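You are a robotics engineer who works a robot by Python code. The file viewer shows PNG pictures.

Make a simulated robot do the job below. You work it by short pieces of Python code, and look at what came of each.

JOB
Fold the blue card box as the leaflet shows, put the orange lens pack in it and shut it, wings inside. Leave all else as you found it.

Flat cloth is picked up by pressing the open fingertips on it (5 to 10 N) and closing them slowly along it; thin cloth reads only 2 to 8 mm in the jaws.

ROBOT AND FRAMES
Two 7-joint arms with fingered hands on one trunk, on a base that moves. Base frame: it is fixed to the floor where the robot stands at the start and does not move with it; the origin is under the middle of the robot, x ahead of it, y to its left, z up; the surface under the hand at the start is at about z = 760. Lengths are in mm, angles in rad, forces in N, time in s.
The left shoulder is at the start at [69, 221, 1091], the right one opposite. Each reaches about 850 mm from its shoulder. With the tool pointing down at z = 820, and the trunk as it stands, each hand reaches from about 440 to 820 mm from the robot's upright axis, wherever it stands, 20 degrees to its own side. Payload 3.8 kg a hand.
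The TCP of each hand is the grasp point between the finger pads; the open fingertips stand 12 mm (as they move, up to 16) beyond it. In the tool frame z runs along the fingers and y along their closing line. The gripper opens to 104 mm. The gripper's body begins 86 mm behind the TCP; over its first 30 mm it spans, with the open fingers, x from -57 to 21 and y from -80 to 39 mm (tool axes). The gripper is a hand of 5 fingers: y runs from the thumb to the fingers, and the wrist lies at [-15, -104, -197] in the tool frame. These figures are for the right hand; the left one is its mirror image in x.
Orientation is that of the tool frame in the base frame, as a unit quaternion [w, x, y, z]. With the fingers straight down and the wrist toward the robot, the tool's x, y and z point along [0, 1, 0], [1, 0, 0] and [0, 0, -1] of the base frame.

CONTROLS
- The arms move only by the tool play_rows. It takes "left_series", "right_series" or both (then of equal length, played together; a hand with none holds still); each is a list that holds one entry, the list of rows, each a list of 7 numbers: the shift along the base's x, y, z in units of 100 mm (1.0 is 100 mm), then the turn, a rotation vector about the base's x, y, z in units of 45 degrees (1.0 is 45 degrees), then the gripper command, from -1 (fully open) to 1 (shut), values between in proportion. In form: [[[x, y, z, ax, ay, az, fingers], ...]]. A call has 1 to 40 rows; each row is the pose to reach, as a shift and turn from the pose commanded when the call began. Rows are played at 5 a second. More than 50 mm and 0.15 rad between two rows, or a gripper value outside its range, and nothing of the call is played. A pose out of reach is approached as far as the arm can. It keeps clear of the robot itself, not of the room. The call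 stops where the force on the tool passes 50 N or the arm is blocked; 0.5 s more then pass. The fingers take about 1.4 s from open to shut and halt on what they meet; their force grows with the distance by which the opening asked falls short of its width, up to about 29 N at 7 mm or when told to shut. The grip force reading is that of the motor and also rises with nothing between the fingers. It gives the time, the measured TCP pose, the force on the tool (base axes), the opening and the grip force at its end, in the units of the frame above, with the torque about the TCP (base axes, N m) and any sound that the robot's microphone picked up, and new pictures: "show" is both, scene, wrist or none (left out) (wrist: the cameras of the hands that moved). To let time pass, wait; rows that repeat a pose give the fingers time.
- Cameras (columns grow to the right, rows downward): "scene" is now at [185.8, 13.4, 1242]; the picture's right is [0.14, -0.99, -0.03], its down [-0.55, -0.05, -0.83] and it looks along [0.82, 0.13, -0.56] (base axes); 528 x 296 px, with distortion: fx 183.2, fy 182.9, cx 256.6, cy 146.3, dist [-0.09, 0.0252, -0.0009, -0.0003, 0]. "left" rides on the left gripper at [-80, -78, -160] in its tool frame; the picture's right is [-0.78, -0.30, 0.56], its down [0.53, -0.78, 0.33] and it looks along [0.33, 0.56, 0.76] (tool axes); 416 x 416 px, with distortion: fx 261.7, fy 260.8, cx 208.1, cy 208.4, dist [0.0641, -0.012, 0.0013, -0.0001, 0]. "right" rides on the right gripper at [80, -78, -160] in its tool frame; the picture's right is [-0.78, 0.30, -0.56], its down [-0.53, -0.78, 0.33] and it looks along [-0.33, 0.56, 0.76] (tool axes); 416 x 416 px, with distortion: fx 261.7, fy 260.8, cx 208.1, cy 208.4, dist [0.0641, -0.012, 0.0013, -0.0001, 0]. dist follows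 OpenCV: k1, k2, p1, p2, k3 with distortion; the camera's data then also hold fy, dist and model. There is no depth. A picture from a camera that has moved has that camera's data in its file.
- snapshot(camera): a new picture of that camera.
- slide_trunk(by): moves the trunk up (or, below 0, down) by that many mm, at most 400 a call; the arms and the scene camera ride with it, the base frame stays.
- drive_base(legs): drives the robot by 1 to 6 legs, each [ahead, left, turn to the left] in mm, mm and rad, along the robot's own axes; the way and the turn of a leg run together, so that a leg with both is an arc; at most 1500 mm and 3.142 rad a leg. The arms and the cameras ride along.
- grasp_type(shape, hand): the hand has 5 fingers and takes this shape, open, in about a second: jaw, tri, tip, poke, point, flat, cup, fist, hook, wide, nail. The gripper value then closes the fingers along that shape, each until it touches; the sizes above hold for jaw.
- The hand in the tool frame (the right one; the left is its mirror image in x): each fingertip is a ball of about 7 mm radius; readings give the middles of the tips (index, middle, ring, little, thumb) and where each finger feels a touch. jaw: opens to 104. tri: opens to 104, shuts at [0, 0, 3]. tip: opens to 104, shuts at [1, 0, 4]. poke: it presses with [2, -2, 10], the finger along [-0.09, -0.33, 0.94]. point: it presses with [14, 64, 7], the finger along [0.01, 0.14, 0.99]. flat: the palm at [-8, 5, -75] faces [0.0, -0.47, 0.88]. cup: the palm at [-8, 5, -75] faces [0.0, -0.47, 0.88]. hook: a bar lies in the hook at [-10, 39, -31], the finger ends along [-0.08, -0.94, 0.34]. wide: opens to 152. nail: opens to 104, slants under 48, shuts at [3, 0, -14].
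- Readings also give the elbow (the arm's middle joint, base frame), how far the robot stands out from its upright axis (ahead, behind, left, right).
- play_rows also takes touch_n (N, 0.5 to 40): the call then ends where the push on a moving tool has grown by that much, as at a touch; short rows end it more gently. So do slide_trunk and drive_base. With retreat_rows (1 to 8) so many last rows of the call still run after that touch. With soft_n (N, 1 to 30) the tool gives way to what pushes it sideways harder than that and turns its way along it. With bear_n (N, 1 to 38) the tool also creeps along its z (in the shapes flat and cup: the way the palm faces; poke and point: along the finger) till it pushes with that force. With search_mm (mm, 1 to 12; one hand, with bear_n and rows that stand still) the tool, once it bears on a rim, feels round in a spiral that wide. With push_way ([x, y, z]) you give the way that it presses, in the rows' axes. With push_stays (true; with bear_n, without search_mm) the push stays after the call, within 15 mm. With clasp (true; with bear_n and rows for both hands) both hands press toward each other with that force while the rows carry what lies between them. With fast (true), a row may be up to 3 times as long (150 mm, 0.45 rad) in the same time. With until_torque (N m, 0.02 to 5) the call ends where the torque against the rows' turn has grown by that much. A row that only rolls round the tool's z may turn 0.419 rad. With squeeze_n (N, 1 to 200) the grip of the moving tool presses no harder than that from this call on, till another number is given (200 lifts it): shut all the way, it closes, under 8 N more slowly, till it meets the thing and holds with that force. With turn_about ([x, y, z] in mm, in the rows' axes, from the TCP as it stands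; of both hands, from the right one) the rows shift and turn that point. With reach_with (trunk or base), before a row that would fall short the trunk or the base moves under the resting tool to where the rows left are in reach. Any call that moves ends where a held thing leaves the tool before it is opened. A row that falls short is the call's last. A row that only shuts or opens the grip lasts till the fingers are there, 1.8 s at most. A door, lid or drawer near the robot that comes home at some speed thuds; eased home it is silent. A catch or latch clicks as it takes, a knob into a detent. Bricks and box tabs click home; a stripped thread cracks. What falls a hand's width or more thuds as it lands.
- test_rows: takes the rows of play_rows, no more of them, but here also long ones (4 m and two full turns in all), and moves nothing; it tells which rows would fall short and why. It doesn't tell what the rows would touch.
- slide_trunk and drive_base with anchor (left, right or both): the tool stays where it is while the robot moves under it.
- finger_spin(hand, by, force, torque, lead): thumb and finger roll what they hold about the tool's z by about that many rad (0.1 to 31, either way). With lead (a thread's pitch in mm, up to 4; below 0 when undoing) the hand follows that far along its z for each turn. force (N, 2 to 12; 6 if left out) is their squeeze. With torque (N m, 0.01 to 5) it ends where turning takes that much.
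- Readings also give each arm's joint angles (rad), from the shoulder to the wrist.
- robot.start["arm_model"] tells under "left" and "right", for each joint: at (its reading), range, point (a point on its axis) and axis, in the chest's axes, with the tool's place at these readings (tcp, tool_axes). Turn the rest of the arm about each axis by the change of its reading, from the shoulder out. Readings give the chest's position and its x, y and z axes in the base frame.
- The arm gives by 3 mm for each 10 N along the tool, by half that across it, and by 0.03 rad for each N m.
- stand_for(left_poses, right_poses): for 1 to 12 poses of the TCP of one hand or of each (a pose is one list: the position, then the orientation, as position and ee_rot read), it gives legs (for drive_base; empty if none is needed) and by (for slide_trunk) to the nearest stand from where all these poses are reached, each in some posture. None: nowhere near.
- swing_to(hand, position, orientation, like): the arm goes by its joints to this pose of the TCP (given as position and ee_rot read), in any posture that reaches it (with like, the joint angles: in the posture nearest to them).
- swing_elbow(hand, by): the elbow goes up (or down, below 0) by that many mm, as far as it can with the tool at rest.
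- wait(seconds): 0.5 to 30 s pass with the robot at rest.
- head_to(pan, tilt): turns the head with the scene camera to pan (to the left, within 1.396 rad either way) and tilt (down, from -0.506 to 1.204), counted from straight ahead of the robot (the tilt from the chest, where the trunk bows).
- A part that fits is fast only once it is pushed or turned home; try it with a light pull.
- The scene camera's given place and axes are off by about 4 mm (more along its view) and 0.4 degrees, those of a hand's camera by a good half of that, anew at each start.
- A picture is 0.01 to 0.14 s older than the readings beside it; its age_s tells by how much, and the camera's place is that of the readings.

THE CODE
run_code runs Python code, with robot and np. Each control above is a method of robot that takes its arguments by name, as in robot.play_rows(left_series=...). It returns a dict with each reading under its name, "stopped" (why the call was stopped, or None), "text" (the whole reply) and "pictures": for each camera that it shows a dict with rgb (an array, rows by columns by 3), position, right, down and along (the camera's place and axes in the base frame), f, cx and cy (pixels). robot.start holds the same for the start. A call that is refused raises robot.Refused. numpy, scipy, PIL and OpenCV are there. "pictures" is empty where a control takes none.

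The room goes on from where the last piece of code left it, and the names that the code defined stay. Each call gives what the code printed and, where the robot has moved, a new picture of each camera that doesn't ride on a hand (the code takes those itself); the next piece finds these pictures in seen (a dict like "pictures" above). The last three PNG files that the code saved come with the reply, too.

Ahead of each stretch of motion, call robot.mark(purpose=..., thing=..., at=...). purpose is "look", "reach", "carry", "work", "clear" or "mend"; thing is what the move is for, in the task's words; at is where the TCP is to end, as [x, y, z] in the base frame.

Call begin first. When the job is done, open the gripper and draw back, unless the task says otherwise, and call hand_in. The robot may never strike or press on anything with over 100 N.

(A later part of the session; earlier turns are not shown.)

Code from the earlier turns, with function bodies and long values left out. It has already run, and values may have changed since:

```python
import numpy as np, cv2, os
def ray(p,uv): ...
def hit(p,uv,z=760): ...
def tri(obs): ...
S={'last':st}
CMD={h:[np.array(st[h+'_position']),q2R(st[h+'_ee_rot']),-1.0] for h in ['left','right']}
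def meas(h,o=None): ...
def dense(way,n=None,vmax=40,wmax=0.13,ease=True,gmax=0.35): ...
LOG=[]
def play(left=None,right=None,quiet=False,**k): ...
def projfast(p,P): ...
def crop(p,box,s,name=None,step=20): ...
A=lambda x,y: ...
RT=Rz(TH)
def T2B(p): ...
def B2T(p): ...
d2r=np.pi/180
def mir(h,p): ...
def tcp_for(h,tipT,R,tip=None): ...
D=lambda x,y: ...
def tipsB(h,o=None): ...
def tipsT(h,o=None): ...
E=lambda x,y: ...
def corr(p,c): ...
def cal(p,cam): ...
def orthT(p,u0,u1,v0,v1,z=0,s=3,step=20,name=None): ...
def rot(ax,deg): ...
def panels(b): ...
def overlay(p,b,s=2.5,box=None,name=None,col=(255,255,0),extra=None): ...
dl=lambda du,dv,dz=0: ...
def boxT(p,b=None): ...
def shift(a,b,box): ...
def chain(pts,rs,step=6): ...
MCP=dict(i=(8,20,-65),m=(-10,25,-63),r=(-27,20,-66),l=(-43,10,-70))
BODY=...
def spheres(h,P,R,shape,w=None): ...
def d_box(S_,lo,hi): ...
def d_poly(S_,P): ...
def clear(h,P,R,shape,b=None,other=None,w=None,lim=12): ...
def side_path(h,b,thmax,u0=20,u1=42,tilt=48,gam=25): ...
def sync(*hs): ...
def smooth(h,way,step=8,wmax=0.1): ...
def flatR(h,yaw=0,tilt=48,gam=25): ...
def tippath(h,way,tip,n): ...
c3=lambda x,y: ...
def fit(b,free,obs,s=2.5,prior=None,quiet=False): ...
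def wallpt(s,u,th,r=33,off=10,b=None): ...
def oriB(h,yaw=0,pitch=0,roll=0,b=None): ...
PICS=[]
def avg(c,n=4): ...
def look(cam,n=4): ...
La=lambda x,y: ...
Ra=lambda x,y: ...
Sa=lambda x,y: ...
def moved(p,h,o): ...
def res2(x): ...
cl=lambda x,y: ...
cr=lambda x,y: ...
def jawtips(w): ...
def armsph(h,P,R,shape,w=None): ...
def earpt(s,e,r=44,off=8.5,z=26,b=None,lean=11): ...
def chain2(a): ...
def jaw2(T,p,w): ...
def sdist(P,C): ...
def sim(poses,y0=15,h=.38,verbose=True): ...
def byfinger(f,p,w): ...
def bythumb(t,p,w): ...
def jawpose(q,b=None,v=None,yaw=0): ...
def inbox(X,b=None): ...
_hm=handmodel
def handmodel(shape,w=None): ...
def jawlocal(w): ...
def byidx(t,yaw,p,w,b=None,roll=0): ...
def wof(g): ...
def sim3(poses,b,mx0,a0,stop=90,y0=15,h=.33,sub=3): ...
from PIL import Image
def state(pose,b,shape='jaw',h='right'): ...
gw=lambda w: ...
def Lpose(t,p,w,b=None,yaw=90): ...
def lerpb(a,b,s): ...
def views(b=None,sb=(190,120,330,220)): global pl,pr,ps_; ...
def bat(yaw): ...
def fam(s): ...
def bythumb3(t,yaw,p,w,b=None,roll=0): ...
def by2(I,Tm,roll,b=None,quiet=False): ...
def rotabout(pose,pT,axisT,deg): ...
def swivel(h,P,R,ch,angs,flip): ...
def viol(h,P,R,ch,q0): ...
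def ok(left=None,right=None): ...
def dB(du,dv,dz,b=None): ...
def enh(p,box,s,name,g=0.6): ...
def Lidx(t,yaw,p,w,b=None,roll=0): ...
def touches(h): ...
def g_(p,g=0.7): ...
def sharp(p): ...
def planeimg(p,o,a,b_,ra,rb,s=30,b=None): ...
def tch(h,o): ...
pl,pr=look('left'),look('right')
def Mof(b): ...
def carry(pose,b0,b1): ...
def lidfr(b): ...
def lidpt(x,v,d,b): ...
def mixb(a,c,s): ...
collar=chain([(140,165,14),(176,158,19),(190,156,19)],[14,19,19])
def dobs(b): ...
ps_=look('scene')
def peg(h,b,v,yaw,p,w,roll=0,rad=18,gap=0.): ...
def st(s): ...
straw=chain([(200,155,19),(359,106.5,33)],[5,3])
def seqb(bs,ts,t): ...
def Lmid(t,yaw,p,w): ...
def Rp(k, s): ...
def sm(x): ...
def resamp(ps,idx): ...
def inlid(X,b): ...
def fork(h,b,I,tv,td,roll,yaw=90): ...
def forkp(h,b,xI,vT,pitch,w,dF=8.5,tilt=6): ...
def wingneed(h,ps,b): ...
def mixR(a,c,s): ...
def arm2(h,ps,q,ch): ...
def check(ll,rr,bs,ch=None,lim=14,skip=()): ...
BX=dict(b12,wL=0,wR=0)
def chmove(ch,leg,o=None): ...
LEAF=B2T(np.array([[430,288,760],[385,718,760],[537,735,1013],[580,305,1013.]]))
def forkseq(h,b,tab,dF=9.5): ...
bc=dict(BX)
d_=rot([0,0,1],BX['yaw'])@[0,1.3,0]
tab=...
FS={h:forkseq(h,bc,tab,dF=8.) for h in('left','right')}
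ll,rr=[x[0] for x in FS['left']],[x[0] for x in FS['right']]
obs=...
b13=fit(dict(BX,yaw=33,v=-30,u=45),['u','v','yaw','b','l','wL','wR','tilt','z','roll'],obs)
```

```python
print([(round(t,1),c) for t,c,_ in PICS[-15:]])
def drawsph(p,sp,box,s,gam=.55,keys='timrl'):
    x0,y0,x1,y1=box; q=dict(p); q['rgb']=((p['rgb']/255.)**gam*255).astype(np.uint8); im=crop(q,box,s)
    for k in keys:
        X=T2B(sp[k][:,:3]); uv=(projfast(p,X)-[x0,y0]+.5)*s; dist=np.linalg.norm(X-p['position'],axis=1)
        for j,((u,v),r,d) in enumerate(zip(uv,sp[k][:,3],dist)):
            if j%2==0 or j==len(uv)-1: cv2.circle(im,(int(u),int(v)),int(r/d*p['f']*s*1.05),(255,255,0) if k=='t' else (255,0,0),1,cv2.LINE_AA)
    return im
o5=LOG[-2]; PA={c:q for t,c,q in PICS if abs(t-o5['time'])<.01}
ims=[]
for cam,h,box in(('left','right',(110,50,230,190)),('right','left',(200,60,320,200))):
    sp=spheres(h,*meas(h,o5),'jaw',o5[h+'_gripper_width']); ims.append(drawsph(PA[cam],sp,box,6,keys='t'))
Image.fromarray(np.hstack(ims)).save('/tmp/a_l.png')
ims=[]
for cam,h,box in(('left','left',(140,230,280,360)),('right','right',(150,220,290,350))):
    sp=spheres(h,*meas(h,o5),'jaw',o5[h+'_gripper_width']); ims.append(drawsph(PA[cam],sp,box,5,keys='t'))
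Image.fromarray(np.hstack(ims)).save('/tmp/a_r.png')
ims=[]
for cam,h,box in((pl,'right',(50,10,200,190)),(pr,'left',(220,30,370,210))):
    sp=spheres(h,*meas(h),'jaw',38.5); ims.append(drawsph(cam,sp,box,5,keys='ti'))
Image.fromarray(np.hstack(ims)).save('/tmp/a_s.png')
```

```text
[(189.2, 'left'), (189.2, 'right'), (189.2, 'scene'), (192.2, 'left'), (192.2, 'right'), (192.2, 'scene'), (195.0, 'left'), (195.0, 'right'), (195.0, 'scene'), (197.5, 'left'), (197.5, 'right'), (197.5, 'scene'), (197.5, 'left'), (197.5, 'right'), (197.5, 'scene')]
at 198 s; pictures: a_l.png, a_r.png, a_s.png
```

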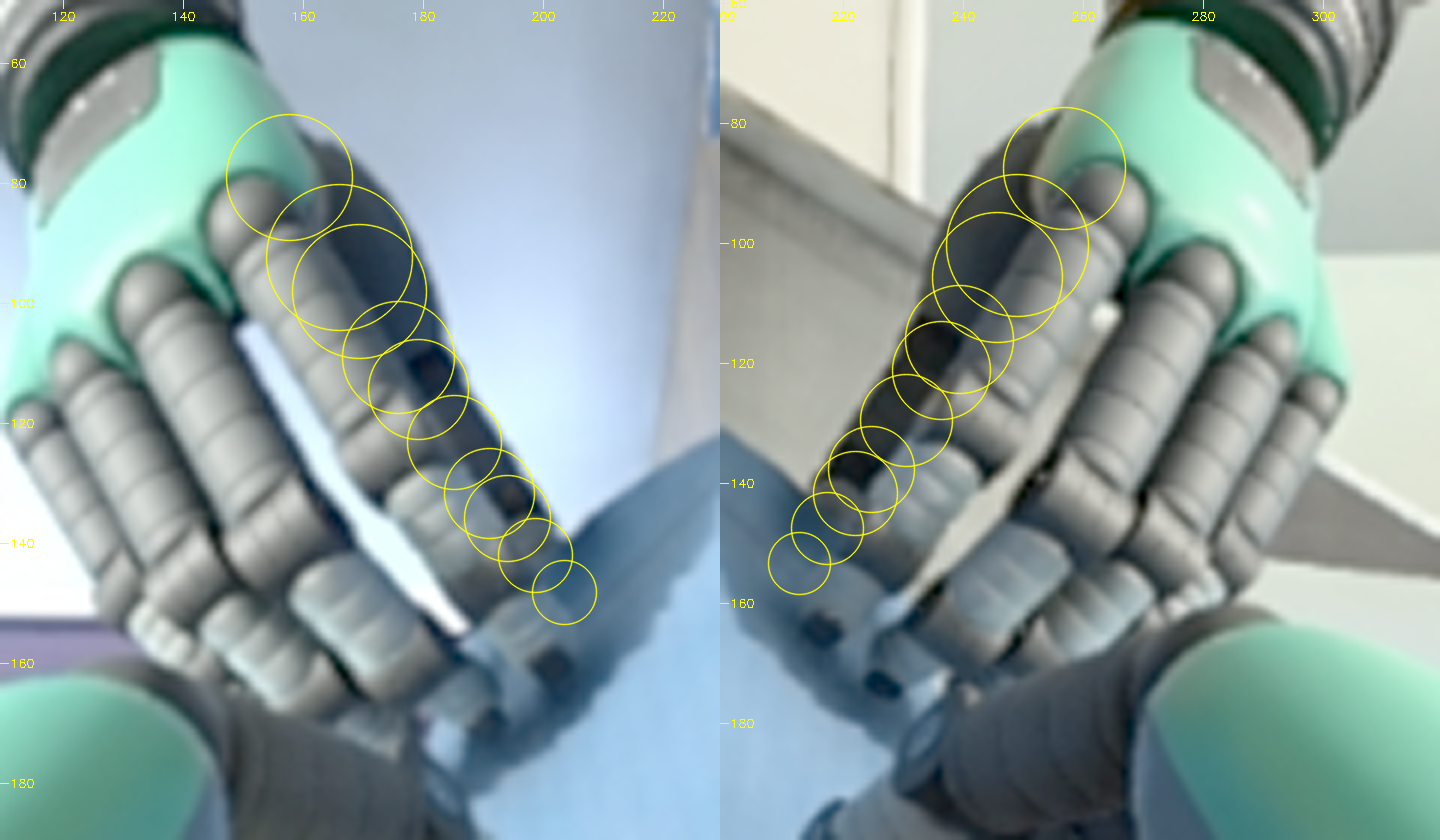

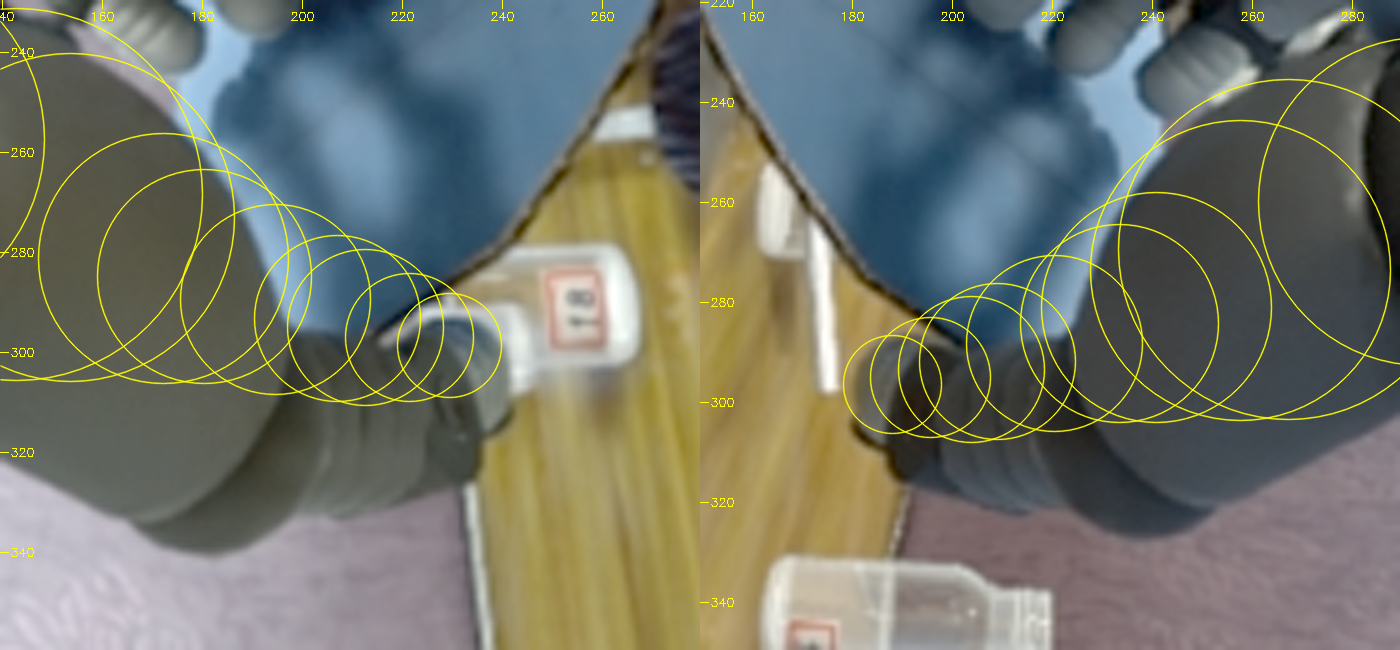

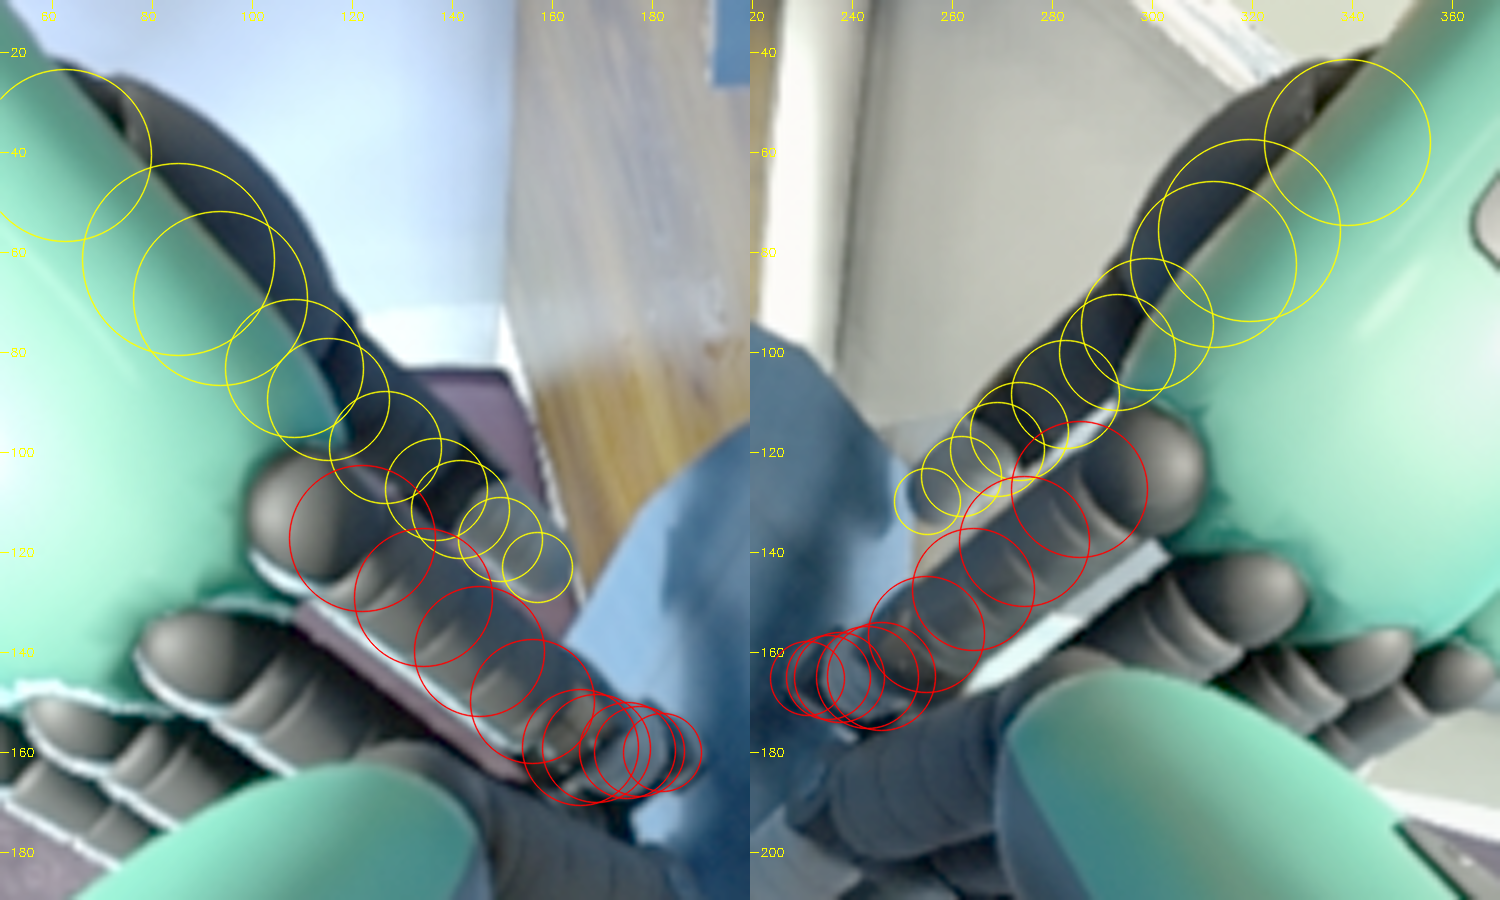

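```python
print([(round(t,1),c) for t,c,_ in PICS if 170<t<181])
o6=[q for q in LOG if abs(q['time']-174.5)<.2][0]; PB={c:q for t,c,q in PICS if abs(t-o6['time'])<.01}
def g(p,box,s,gam=.5):
    q=dict(p); q['rgb']=((p['rgb']/255.)**gam*255).astype(np.uint8); return crop(q,box,s,step=10)
Image.fromarray(np.hstack([g(PB['right'],(165,0,265,100),7),g(PB['left'],(150,250,250,350),7)])).save('/tmp/a_l.png')
Image.fromarray(np.hstack([g(pl,(80,45,180,145),7),g(pr,(170,240,270,340),7)])).save('/tmp/a_r.png')
Image.fromarray(np.hstack([g(pr,(240,50,340,150),7),g(pl,(150,250,250,350),7)])).save('/tmp/a_s.png')
print(o6['left_fingertips'],o6['left_gripper_width'],S['last']['left_fingertips'],S['last']['right_fingertips'])
```

```text
[(171.4, 'left'), (171.4, 'right'), (171.4, 'scene'), (174.5, 'left'), (174.5, 'right'), (174.5, 'scene'), (174.5, 'left'), (174.5, 'right'), (174.5, 'scene'), (178.7, 'left'), (178.7, 'right'), (178.7, 'scene'), (178.7, 'left'), (178.7, 'right'), (178.7, 'scene')]
[[-6.3, 36.4, 3.7], [12.0, 37.6, 4.1], [28.1, 36.6, 1.6], [42.8, 39.1, -11.8], [-0.3, -38.5, 2.1]] 58.5 [[-6.2, 26.9, 4.3], [11.4, 24.0, 3.9], [28.7, 27.7, 0.0], [42.8, 28.4, -12.5], [-0.2, -27.6, 2.9]] [[5.5, 26.8, 3.4], [-11.6, 23.5, 4.3], [-26.9, 28.0, 0.1], [-42.2, 30.5, -12.1], [-0.2, -27.1, 3.1]]
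at 198 s; pictures: a_l.png, a_r.png, a_s.png
```

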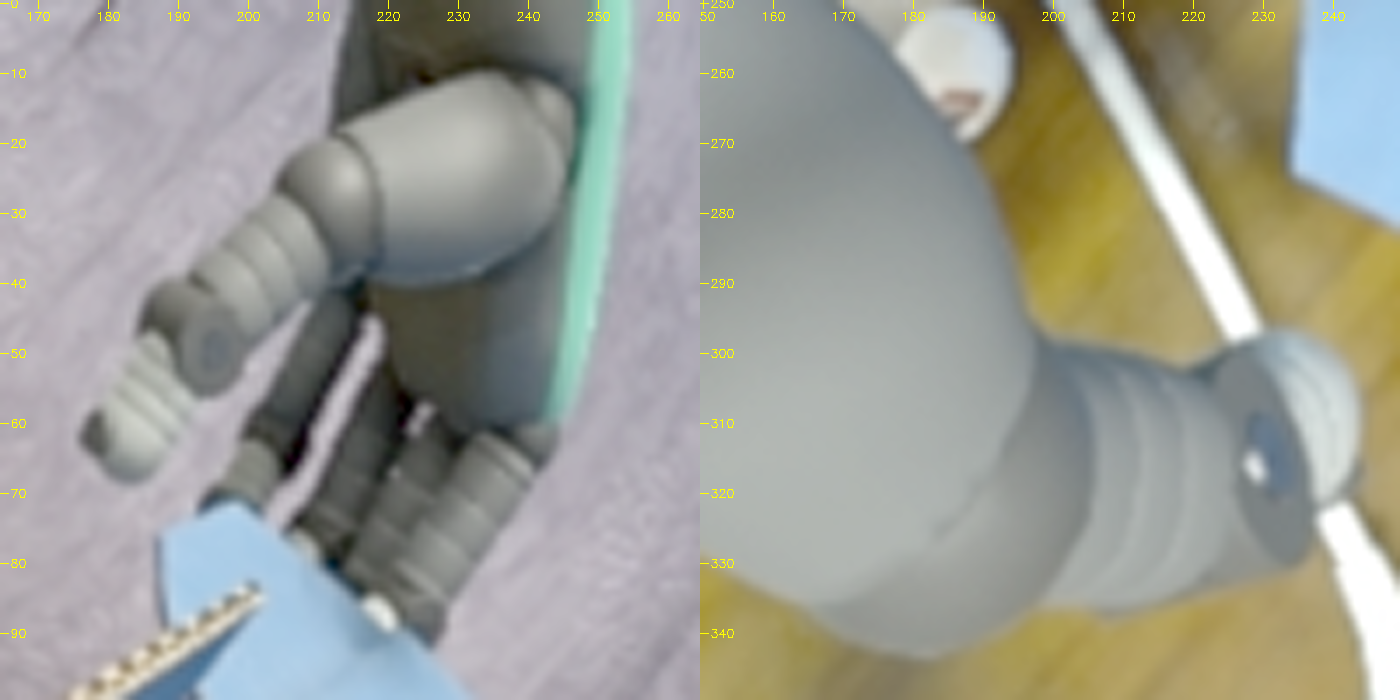

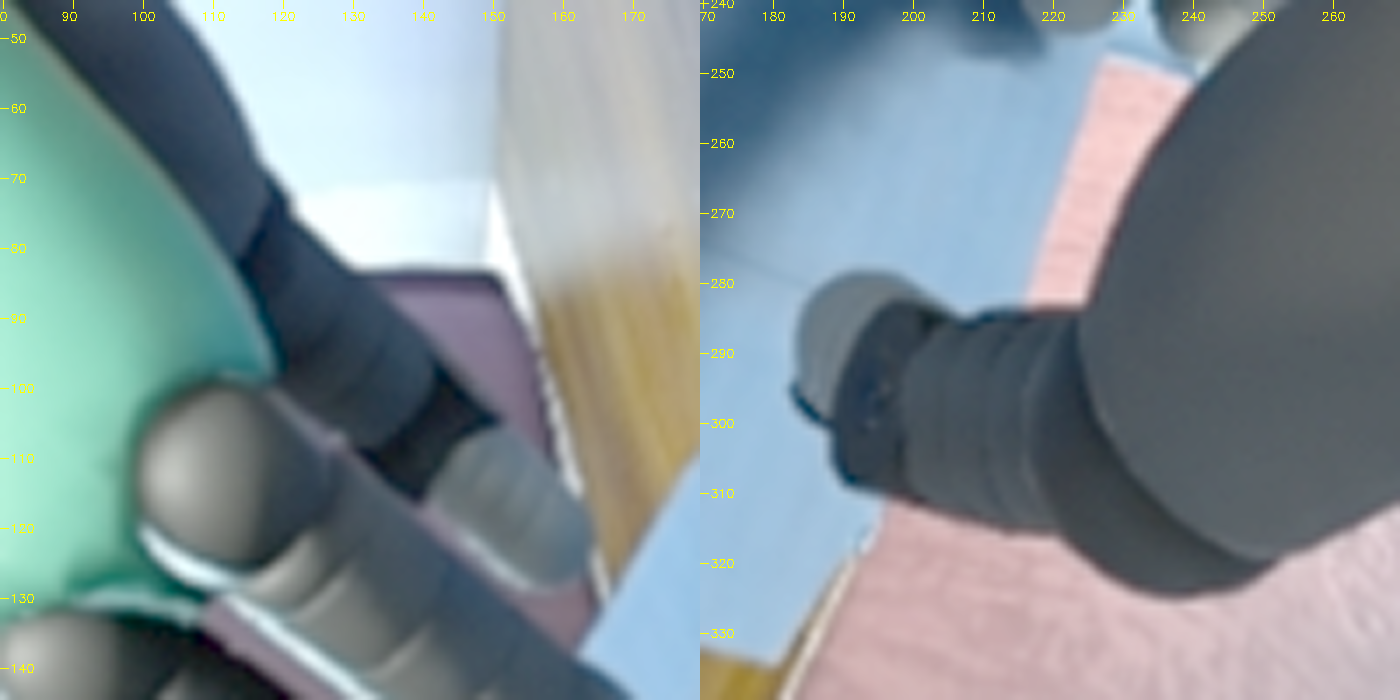

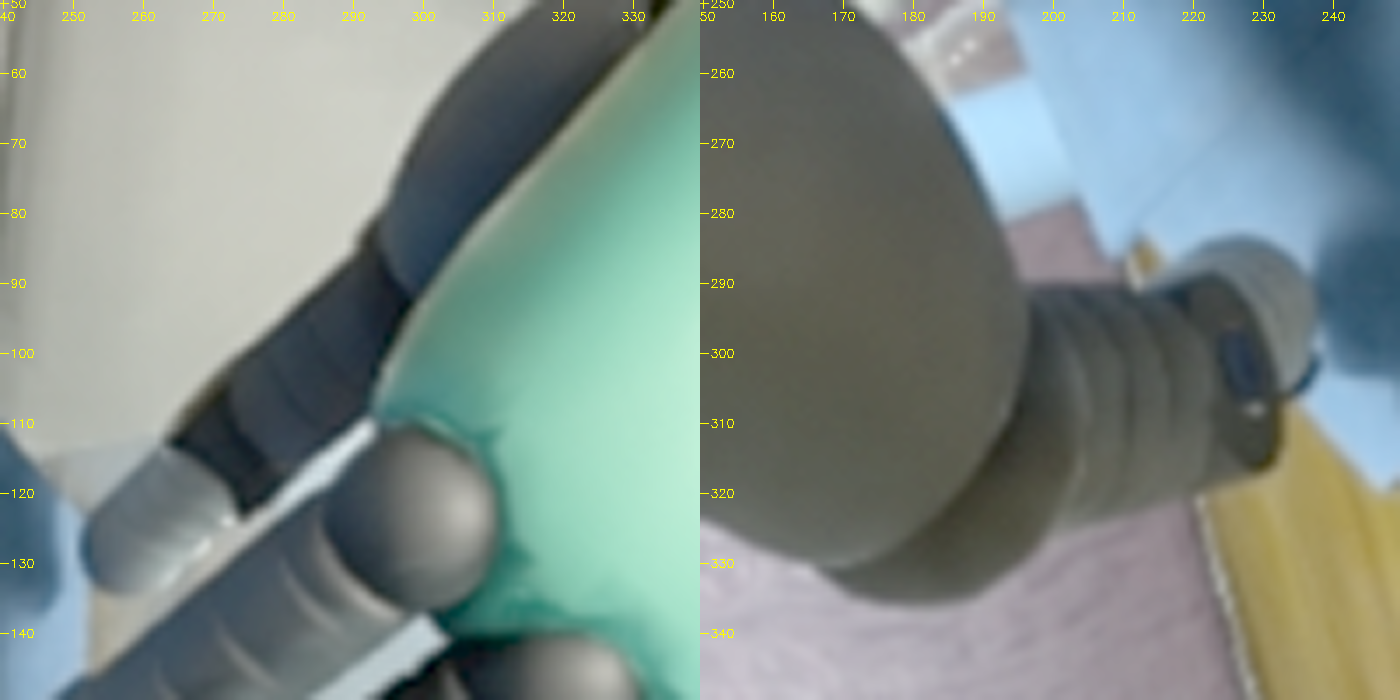

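```python
def tl(h,o,obs):
    X,r=tri([(p,np.array(uv,float)) for p,uv in obs]); P,R=meas(h,o); return mir(h,R.inv().apply(X-P)).round(1),np.abs(np.array(r)).max()
for n,a,c in(('tip',(183,62),(233,309)),('IP',(192.5,47.5),(220,317)),('MCP',(212,29),(183,317)),('CMC',(236,23),(135,280))):
    print('w58',n,tl('left',o6,[(PB['right'],a),(PB['left'],c)]))
for n,a,c in(('tip',(157,121),(194,289)),('IP',(141,107),(205,298)),('MCP',(118,84),(238,301))):
    print('R w38',n,tl('right',S['last'],[(pl,a),(pr,c)]))
for n,a,c in(('tip',(258,128),(226.5,295)),('IP',(272,114),(216,304)),('MCP',(295,92),(183,311))):
    print('L w38',n,tl('left',S['last'],[(pr,a),(pl,c)]))
Image.fromarray(np.hstack([g(pl,(130,150,230,250),7),g(pr,(190,150,290,250),7)])).save('/tmp/a_l.png')
Image.fromarray(np.hstack([g(PA['left'],(130,140,230,240),7),g(PA['right'],(190,140,290,240),7)])).save('/tmp/a_r.png')
```

```text
w58 tip (array([  3.7, -38.1,   0.5]), np.float64(1.6))
w58 IP (array([  4.5, -44.1, -20.4]), np.float64(2.2))
w58 MCP (array([  6.5, -45.1, -55.6]), np.float64(1.1))
w58 CMC (array([ 14.8, -33.8, -88.1]), np.float64(4.0))
R w38 tip (array([  0.2, -26.5,   1. ]), np.float64(2.0))
R w38 IP (array([ -0.6, -34.1, -16.5]), np.float64(2.0))
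R w38 MCP (array([  0.3, -37.4, -46.8]), np.float64(7.8))
L w38 tip (array([ -0.5, -28.5,   1.4]), np.float64(1.4))
L w38 IP (array([  0.2, -35.8, -16.6]), np.float64(1.4))
L w38 MCP (array([  0.9, -40.6, -47.2]), np.float64(2.6))
at 198 s; pictures: a_l.png, a_r.png
```

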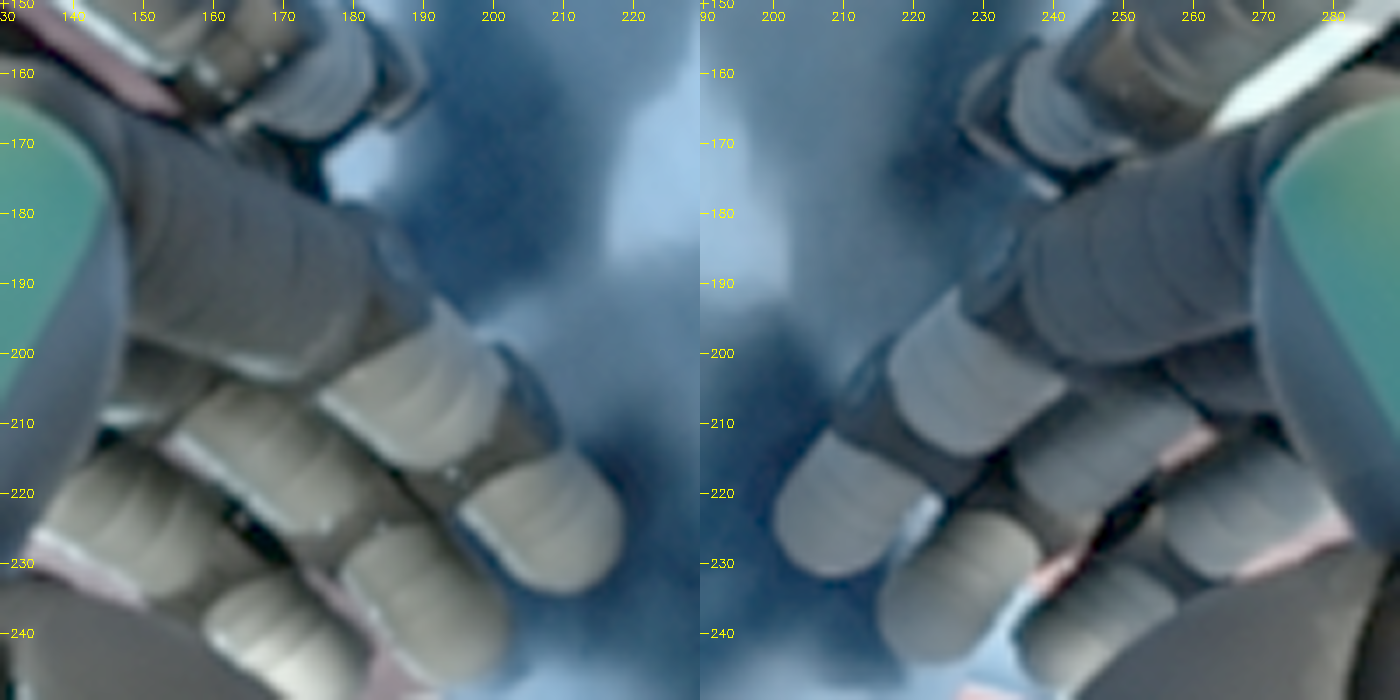

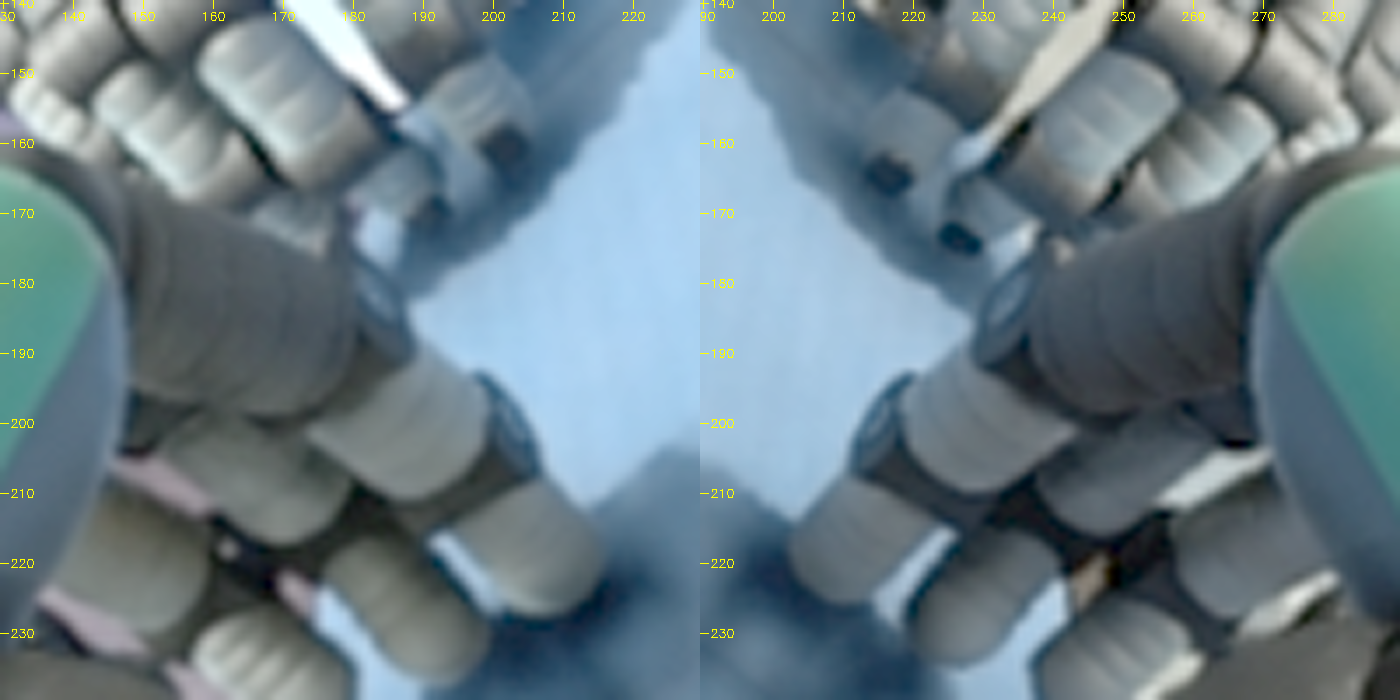

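```python
def handmodel(shape,w=None):
    if shape!='jaw': return _hm(shape,w)
    m=dict(BODY); a=1-w/104.; y=7+w/2
    for k,x,dz,pb in (('i',6,0,-5),('m',-11,0,0),('r',-27.5,-3.3,-3),('l',-43,-16.5,-13)):
        zt=3.8+dz; yp=47+.12*w+pb
        m[k]=chain([MCP[k],(x,yp,-33+dz*.6),(x,y+(yp-y)*.45+1,zt-14),(x,y,zt)],[10.5,9,8,7])
    yt=8+w/2
    m['t']=chain([(12,-32,-90),(8,-36,-76),(1,-30-.26*w,-48),(0,-yt-11+.085*w,-16.5),(0,-yt,2.5)],[16,16,11,8.6,7.2],step=3)
    return m
def edge_tool(h,ps,b,a):
    s=1 if h=='left' else -1; o,A=lidfr(b); t=inlid(B2T(ps[0]+ps[1].apply(mir(h,handmodel('jaw',wof(ps[2]))['t'][-1,:3]))),b)
    E=T2B(o+A@[t[0],s*(72.4+39*np.cos(a*d2r)),39*np.sin(a*d2r)]); c,sn=np.cos(a*d2r),np.sin(a*d2r); dv=s*t[1]-72.4
    return ps[1].inv().apply(E-ps[0]).round(1),t,round(dv*c+t[2]*sn,1),round(-dv*sn+t[2]*c,1)
XI=68;TL=4
bt=dict(BX,yaw=22,u=40,v=-34)
tab=((0,24,80,1),(8,21,77,1),(17,17.5,73,1),(27,13,67,1),(38,8.5,59,1),(49,3.5,50,.5),(60,-2,39,0),(70,-7,28,0),(78,-11,20,0),(82,-13,16,0))
FS={h:forkseq(h,bt,tab,dF=8.5) for h in('left','right')}
for ps,a,vT,pit,w in FS['left']: print(a,pit,w,vT,edge_tool('left',ps,bt,a),'idx',inlid(B2T(ps[0]+ps[1].apply(mir('left',handmodel('jaw',w)['i'][-1,:3]))),bt))
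ll,rr=[x[0] for x in FS['left']],[x[0] for x in FS['right']]
check(ll,rr,[dict(bt,wL=t[0],wR=t[0]) for t in tab],lim=20,skip=('l',))
a_,c_=spheres('left',*meas('left'),'jaw',38.4),spheres('right',*meas('right'),'jaw',38.4)
print('now',(np.linalg.norm(a_['m'][:,None,:3]-c_['m'][None,:,:3],axis=2)-a_['m'][:,None,3]-c_['m'][None,:,3]).min())
```

```text
0 24 80 105.25 (array([  2. , -42.1, -25.9]), array([ 76.6, 105.3, -28.4]), np.float64(32.9), np.float64(-28.4)) idx [68.  17.9  8.5]
8 21 77 106.0 (array([  2. , -41.1, -25.6]), array([ 76.2, 106. , -22.8]), np.float64(30.1), np.float64(-27.3)) idx [68.  19.6  8.5]
17 17.5 73 106.0 (array([  1.9, -39.7, -24.9]), array([ 75.7, 106. , -16.2]), np.float64(27.4), np.float64(-25.3)) idx [68.  21.7  8.5]
27 13 67 105.0 (array([  1.8, -37.8, -23.2]), array([ 75.2, 105. ,  -8.2]), np.float64(25.3), np.float64(-22.1)) idx [68.  24.8  8.5]
38 8.5 59 102.5 (array([  1.8, -34.5, -22. ]), array([ 74.7, 102.5,  -0.7]), np.float64(23.3), np.float64(-19.1)) idx [68.  29.1  8.5]
49 3.5 50 99.0 (array([  1.6, -30.6, -20.5]), array([74.2, 99. ,  6.3]), np.float64(22.2), np.float64(-15.9)) idx [68.  34.   8.5]
60 -2 39 94.5 (array([  1.5, -25.7, -19.2]), array([73.8, 94.5, 12.1]), np.float64(21.5), np.float64(-13.1)) idx [68.  40.6  8.5]
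70 -7 28 89.5 (array([  1.5, -20.8, -19. ]), array([73.5, 89.5, 15.4]), np.float64(20.3), np.float64(-10.8)) idx [68.  47.   8.5]
78 -11 20 85.0 (array([  1.5, -17.6, -19.2]), array([73.4, 85. , 16.9]), np.float64(19.2), np.float64(-8.8)) idx [68.  50.9  8.5]
82 -13 16 83.5 (array([  1.5, -15.3, -19.7]), array([73.4, 83.5, 17.1]), np.float64(18.5), np.float64(-8.6)) idx [68.  53.6  8.5]
0  | l [226. 108.  77.] st38 0.56 e0 t-wL:-0.6 t-pump:14.9 | r [272.  -7.  77.] st42 0.49 e1 t-wR:-0.6 | LR 22 m-m
1  | l [223. 108.  79.] st3 0.05 e0 t-wL:-0.7 t-pump:18.8 | r [271.  -9.  79.] st3 0.05 e0 t-wR:-0.7 | LR 22 m-m
2  | l [221. 108.  81.] st3 0.06 e0 t-wL:-0.7 | r [269. -11.  81.] st3 0.06 e0 t-wR:-0.7 | LR 23 m-m
3  | l [218. 108.  84.] st4 0.08 e0 t-wL:-0.7 | r [266. -13.  84.] st4 0.08 e0 t-wR:-0.7 | LR 20 m-m
4  | l [215. 108.  86.] st4 0.08 e0 t-wL:-0.7 | r [264. -14.  86.] st4 0.08 e0 t-wR:-0.7 | LR 16 m-m
5  | l [212. 107.  89.] st4 0.09 e0 t-wL:-0.2 | r [262. -16.  89.] st4 0.09 e0 t-wR:-0.2 | LR 13 m-m
6  | l [210. 107.  91.] st3 0.10 e0 t-wL:0.3 | r [260. -17.  91.] st3 0.10 e0 t-wR:0.3 | LR 10 m-m
7  | l [209. 107.  92.] st2 0.09 e0 t-wL:0.5 | r [259. -18.  92.] st2 0.09 e0 t-wR:0.5 | LR 9 m-m
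8  | l [209. 106.  92.] st1 0.07 e0 t-wL:0.4 | r [259. -18.  92.] st1 0.07 e0 t-wR:0.4 | LR 6 m-m
9  | l [208. 107.  92.] st1 0.03 e0 t-wL:0.4 | r [259. -18.  92.] st1 0.03 e0 t-wR:0.4 | LR 7 m-m
now -6.877485195947653
at 198 s; pictures: none, as the robot has not moved
```

```python
bn=dict(b13,b=32,l=10,wL=0,wR=0,tilt=0,z=0,roll=0); o_,A0=lidfr(BX); nB=RT.apply(A0[:,2]); vB=RT.apply(A0[:,1])
preL=forkp('left',bn,XI,124,22,80,dF=46,tilt=TL); preR=forkp('right',bt,XI,124,22,80,dF=44,tilt=TL)
L0,R0c=tuple(CMD['left']),tuple(CMD['right'])
wl=[(L0[0]+nB*10+vB*6,L0[1],L0[2]),(L0[0]+nB*22+vB*10,mixR(L0[1],preL[1],.35),gw(52)),preL]
wr=[(R0c[0]+nB*10-vB*6,R0c[1],R0c[2]),(R0c[0]+nB*22-vB*10,mixR(R0c[1],preR[1],.35),gw(52)),preR]
ll=[wl[0]]+dense(wl,n=6,vmax=20,wmax=.13); rr=[wr[0]]+dense(wr,n=6,vmax=20,wmax=.13)
check(ll,rr,bn,lim=16); print([round(wof(p[2])) for p in ll])
sp=armsph('left',ll[-1][0],ll[-1][1],'jaw',80); print({k:round(d_poly(v,LEAF)) for k,v in sp.items()})
okk=ok(ll,rr)
```

```text
0  | l [185. 130.  93.] st12 0.00 e0 i-l:3.9 t-wL:5.6 m-l:6.2 | r [238.  13.  93.] st12 0.00 e0  | LR 1 m-m
1  | l [182. 130.  95.] st3 0.03 e0 t-wL:7.5 i-l:7.8 | r [237.  11.  95.] st3 0.04 e0  | LR 4 m-m
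2  | l [177. 130. 100.] st7 0.07 e0  | r [234.   7. 100.] st7 0.09 e0  | LR 12 m-m
3  | l [174. 130. 102.] st4 0.09 e0  | r [238.  -4. 102.] st12 0.10 e0  | LR 30 m-m
4  | l [173. 129. 103.] st2 0.09 e0  | r [246. -17. 103.] st16 0.10 e0  
5  | l [171. 129. 103.] st2 0.07 e0  | r [252. -28. 103.] st13 0.09 e0 fore-wall:14.2 
6  | l [171. 129. 103.] st1 0.03 e0  | r [255. -34. 104.] st6 0.04 e0  
[40, 43, 50, 58, 68, 76, 80]
{'palm': 109, 'wrist': 105, 'cam': 148, 'i': 170, 'm': 167, 'r': 156, 'l': 142, 't': 99, 'fore': 137}
every row is in reach
at 198 s; pictures: scene
```

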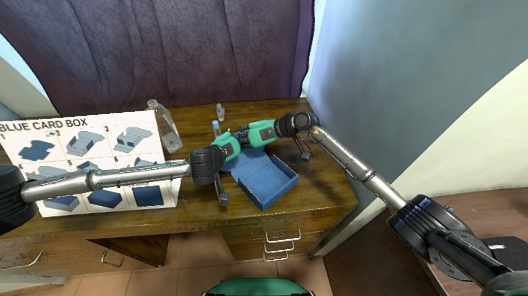

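```python
SC=[(t,q) for t,c,q in PICS if c=='scene']
def cornerline(p,guess):
    L=p['rgb'].astype(float).mean(2); pts=[]
    for y in range(10,130,6):
        x0=int(np.interp(y,[g_[1] for g_ in guess],[g_[0] for g_ in guess])); xs=np.arange(x0-14,x0+15); d=np.diff(L[y,xs]); j=d.argmax(); k=slice(max(j-2,0),j+3)
        if d[j]>15: pts.append(((xs[:-1][k]+.5)@d[k]/d[k].sum(),y))
    D=np.array([ray(p,np.array(u)) for u in pts]); az=np.arctan2(D[:,1],D[:,0]); return np.array(p['position'])[:2],np.median(az),az.std()/d2r,len(pts)
pa=[q for t,q in SC if abs(t-189.2)<.1][0]; pb=[q for t,q in SC if abs(t-192.2)<.1][0]
Image.fromarray(np.vstack([pa['rgb'],pb['rgb']])).resize((1056,1184)).save('/tmp/a_s.png')
la=cornerline(pa,[(468,0),(428,60),(365,153)]); lb=cornerline(pb,[(528,10),(440,100),(378,172)]); print(la,lb)
A=np.array([[np.cos(la[1]),-np.cos(lb[1])],[np.sin(la[1]),-np.sin(lb[1])]]); s_=np.linalg.solve(A,lb[0]-la[0]); c_=la[0]+s_[0]*A[:,0]; print(c_,B2T(np.r_[c_,760]))
print(B2T(hit(pa,np.array([342,178.5]),760)))
```

```text
Traceback (most recent call last):
  File "code159", line 10, in <module>
    la=cornerline(pa,[(468,0),(428,60),(365,153)]); lb=cornerline(pb,[(528,10),(440,100),(378,172)]); print(la,lb)
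                                                       ~~~~~~~~~~^^^^^^^^^^^^^^^^^^^^^^^^^^^^^^^^^^^
  File "code159", line 5, in cornerline
    x0=int(np.interp(y,[g_[1] for g_ in guess],[g_[0] for g_ in guess])); xs=np.arange(x0-14,x0+15); d=np.diff(L[y,xs]); j=d.argmax(); k=slice(max(j-2,0),j+3)
                                                                                                               ~^^^^^^
IndexError: index 528 is out of bounds for axis 1 with size 528
at 198 s; pictures: a_s.png
```

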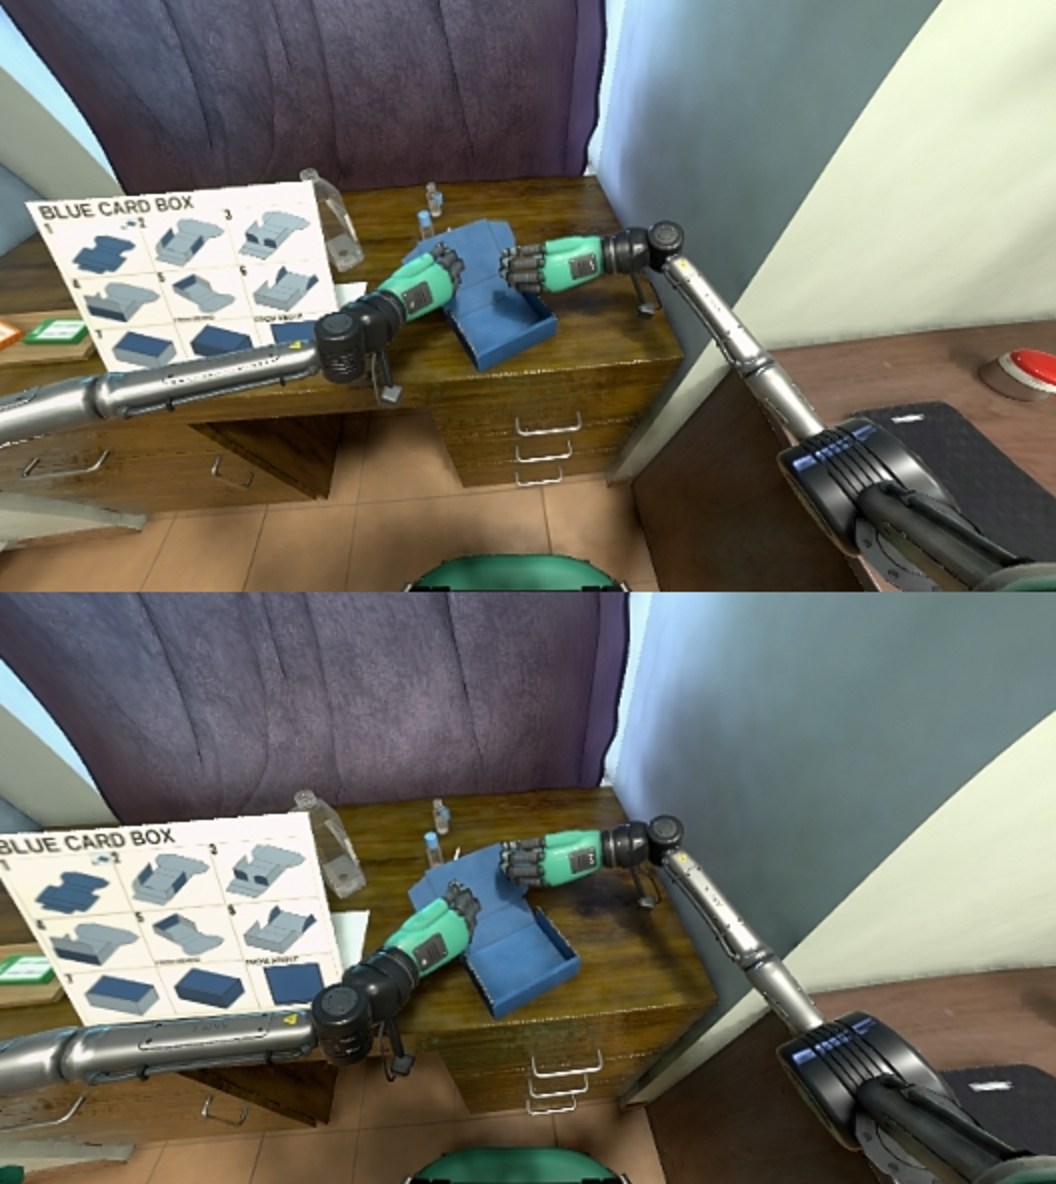

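```python
def cornerline(p,guess,ys):
    L=p['rgb'].astype(float).mean(2); pts=[]
    for y in ys:
        x0=int(np.interp(y,[g_[1] for g_ in guess],[g_[0] for g_ in guess])); xs=np.arange(x0-10,x0+11); d=np.diff(L[y,xs]); j=d.argmax(); k=slice(max(j-2,0),j+3)
        if d[j]>12: pts.append(((xs[:-1][k]+.5)@d[k]/d[k].sum(),y))
    D=np.array([ray(p,np.array(u)) for u in pts]); az=np.arctan2(D[:,1],D[:,0]); return np.array(p['position'])[:2],np.median(az),az.std()/d2r,len(pts)
la=cornerline(pa,[(472,0),(428,60),(365,153)],range(20,145,6)); lb=cornerline(pb,[(528,54),(460,110),(393,180)],range(70,175,6)); print(la,lb)
A=np.array([[np.cos(la[1]),-np.cos(lb[1])],[np.sin(la[1]),-np.sin(lb[1])]]); s_=np.linalg.solve(A,lb[0]-la[0]); c_=la[0]+s_[0]*A[:,0]; print(c_,B2T(np.r_[c_,760]))
def hitz(p,uv,z): d=ray(p,np.array(uv,float)); return np.array(p['position'])+d*(z-p['position'][2])/d[2]
print(B2T(hitz(pa,[342,178.5],760)),B2T(hitz(pb,[359,204],760)),B2T(hitz(pb,[305,97],760)))
```

```text
(array([92.57074926,  0.96332061]), np.float64(-0.7683906177356664), np.float64(0.024696229576968827), 21) (array([185.96598195,  30.26454233]), np.float64(-0.9852100031256059), np.float64(0.01822837191092129), 18)
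[ 406.85201382 -302.8054167 ] [ -29.87904018 -301.13666921    0.        ]
[  -7.80654178 -298.14063115    0.        ] [  -8.62125954 -297.39151302    0.        ] [ 604.02497629 -297.24823912    0.        ]
at 198 s; pictures: none, as the robot has not moved
```

```python
preR=forkp('right',bt,XI,109,22,80,dF=42,tilt=TL)
wr=[(R0c[0]+nB*10-vB*7,R0c[1],R0c[2]),(R0c[0]+nB*20-vB*13,mixR(R0c[1],preR[1],.35),gw(52)),preR]
rr=[wr[0]]+dense(wr,n=6,vmax=20,wmax=.13)
ws=[40,44,52,60,68,76,80]; ll=[(p[0],p[1],gw(w)) for p,w in zip(ll,ws)]; rr=[(p[0],p[1],gw(w)) for p,w in zip(rr,ws)]
check(ll,rr,bn,lim=22,skip=('l',))
if ok(ll,rr):
    robot.mark(purpose='mend',thing='wings of the blue card box',at=ll[-1][0].round().tolist())
    o=play(ll,rr); views(bn,(170,110,350,240))
```

```text
0  | l [185. 130.  93.] st12 0.00 e0 t-wL:5.6 | r [239.  12.  93.] st12 0.00 e0  | LR 2 m-m
1  | l [182. 130.  95.] st3 0.03 e0 t-wL:7.5 | r [238.  10.  94.] st3 0.04 e0  | LR 6 m-m
2  | l [177. 130. 100.] st7 0.07 e0  | r [236.   5.  98.] st6 0.09 e0  | LR 14 m-m
3  | l [174. 130. 102.] st4 0.09 e0  | r [239.  -2. 100.] st8 0.10 e0  | LR 28 m-m
4  | l [173. 129. 103.] st2 0.09 e0 t-wL:10.1 | r [244. -10. 101.] st10 0.10 e0 fore-wall:20.5 
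5  | l [171. 129. 103.] st2 0.07 e0 t-wL:9.4 | r [249. -16. 102.] st8 0.09 e0 fore-wall:19.1 
6  | l [171. 129. 103.] st1 0.03 e0 t-wL:9.3 | r [251. -19. 102.] st4 0.04 e0 fore-wall:20.9 
every row is in reach
t 199.5 stopped None {}
  left [560.8, 147.8, 864.9] [0.034, 0.874, 0.239, 0.422] F [-1.2, -0.8, -0.2] T [0.02, 0.02, 0.01] w 80.3 g 0.1 elb [229.2, 491.7, 1071.9]
  right [654.4, 8.5, 863.5] [0.34, -0.293, 0.852, 0.268] F [0.0, -0.3, 0.0] T [0.0, -0.01, 0.0] w 79.0 g 0.0 elb [329.2, -256.0, 998.1]
   > left joints allow a turn about the tool's z of: [4.363, -3.665]
   > right joints allow a turn about the tool's z of: [1.571, -3.142]
at 199 s; pictures: scene, a_l.png, a_r.png, a_s.png
```

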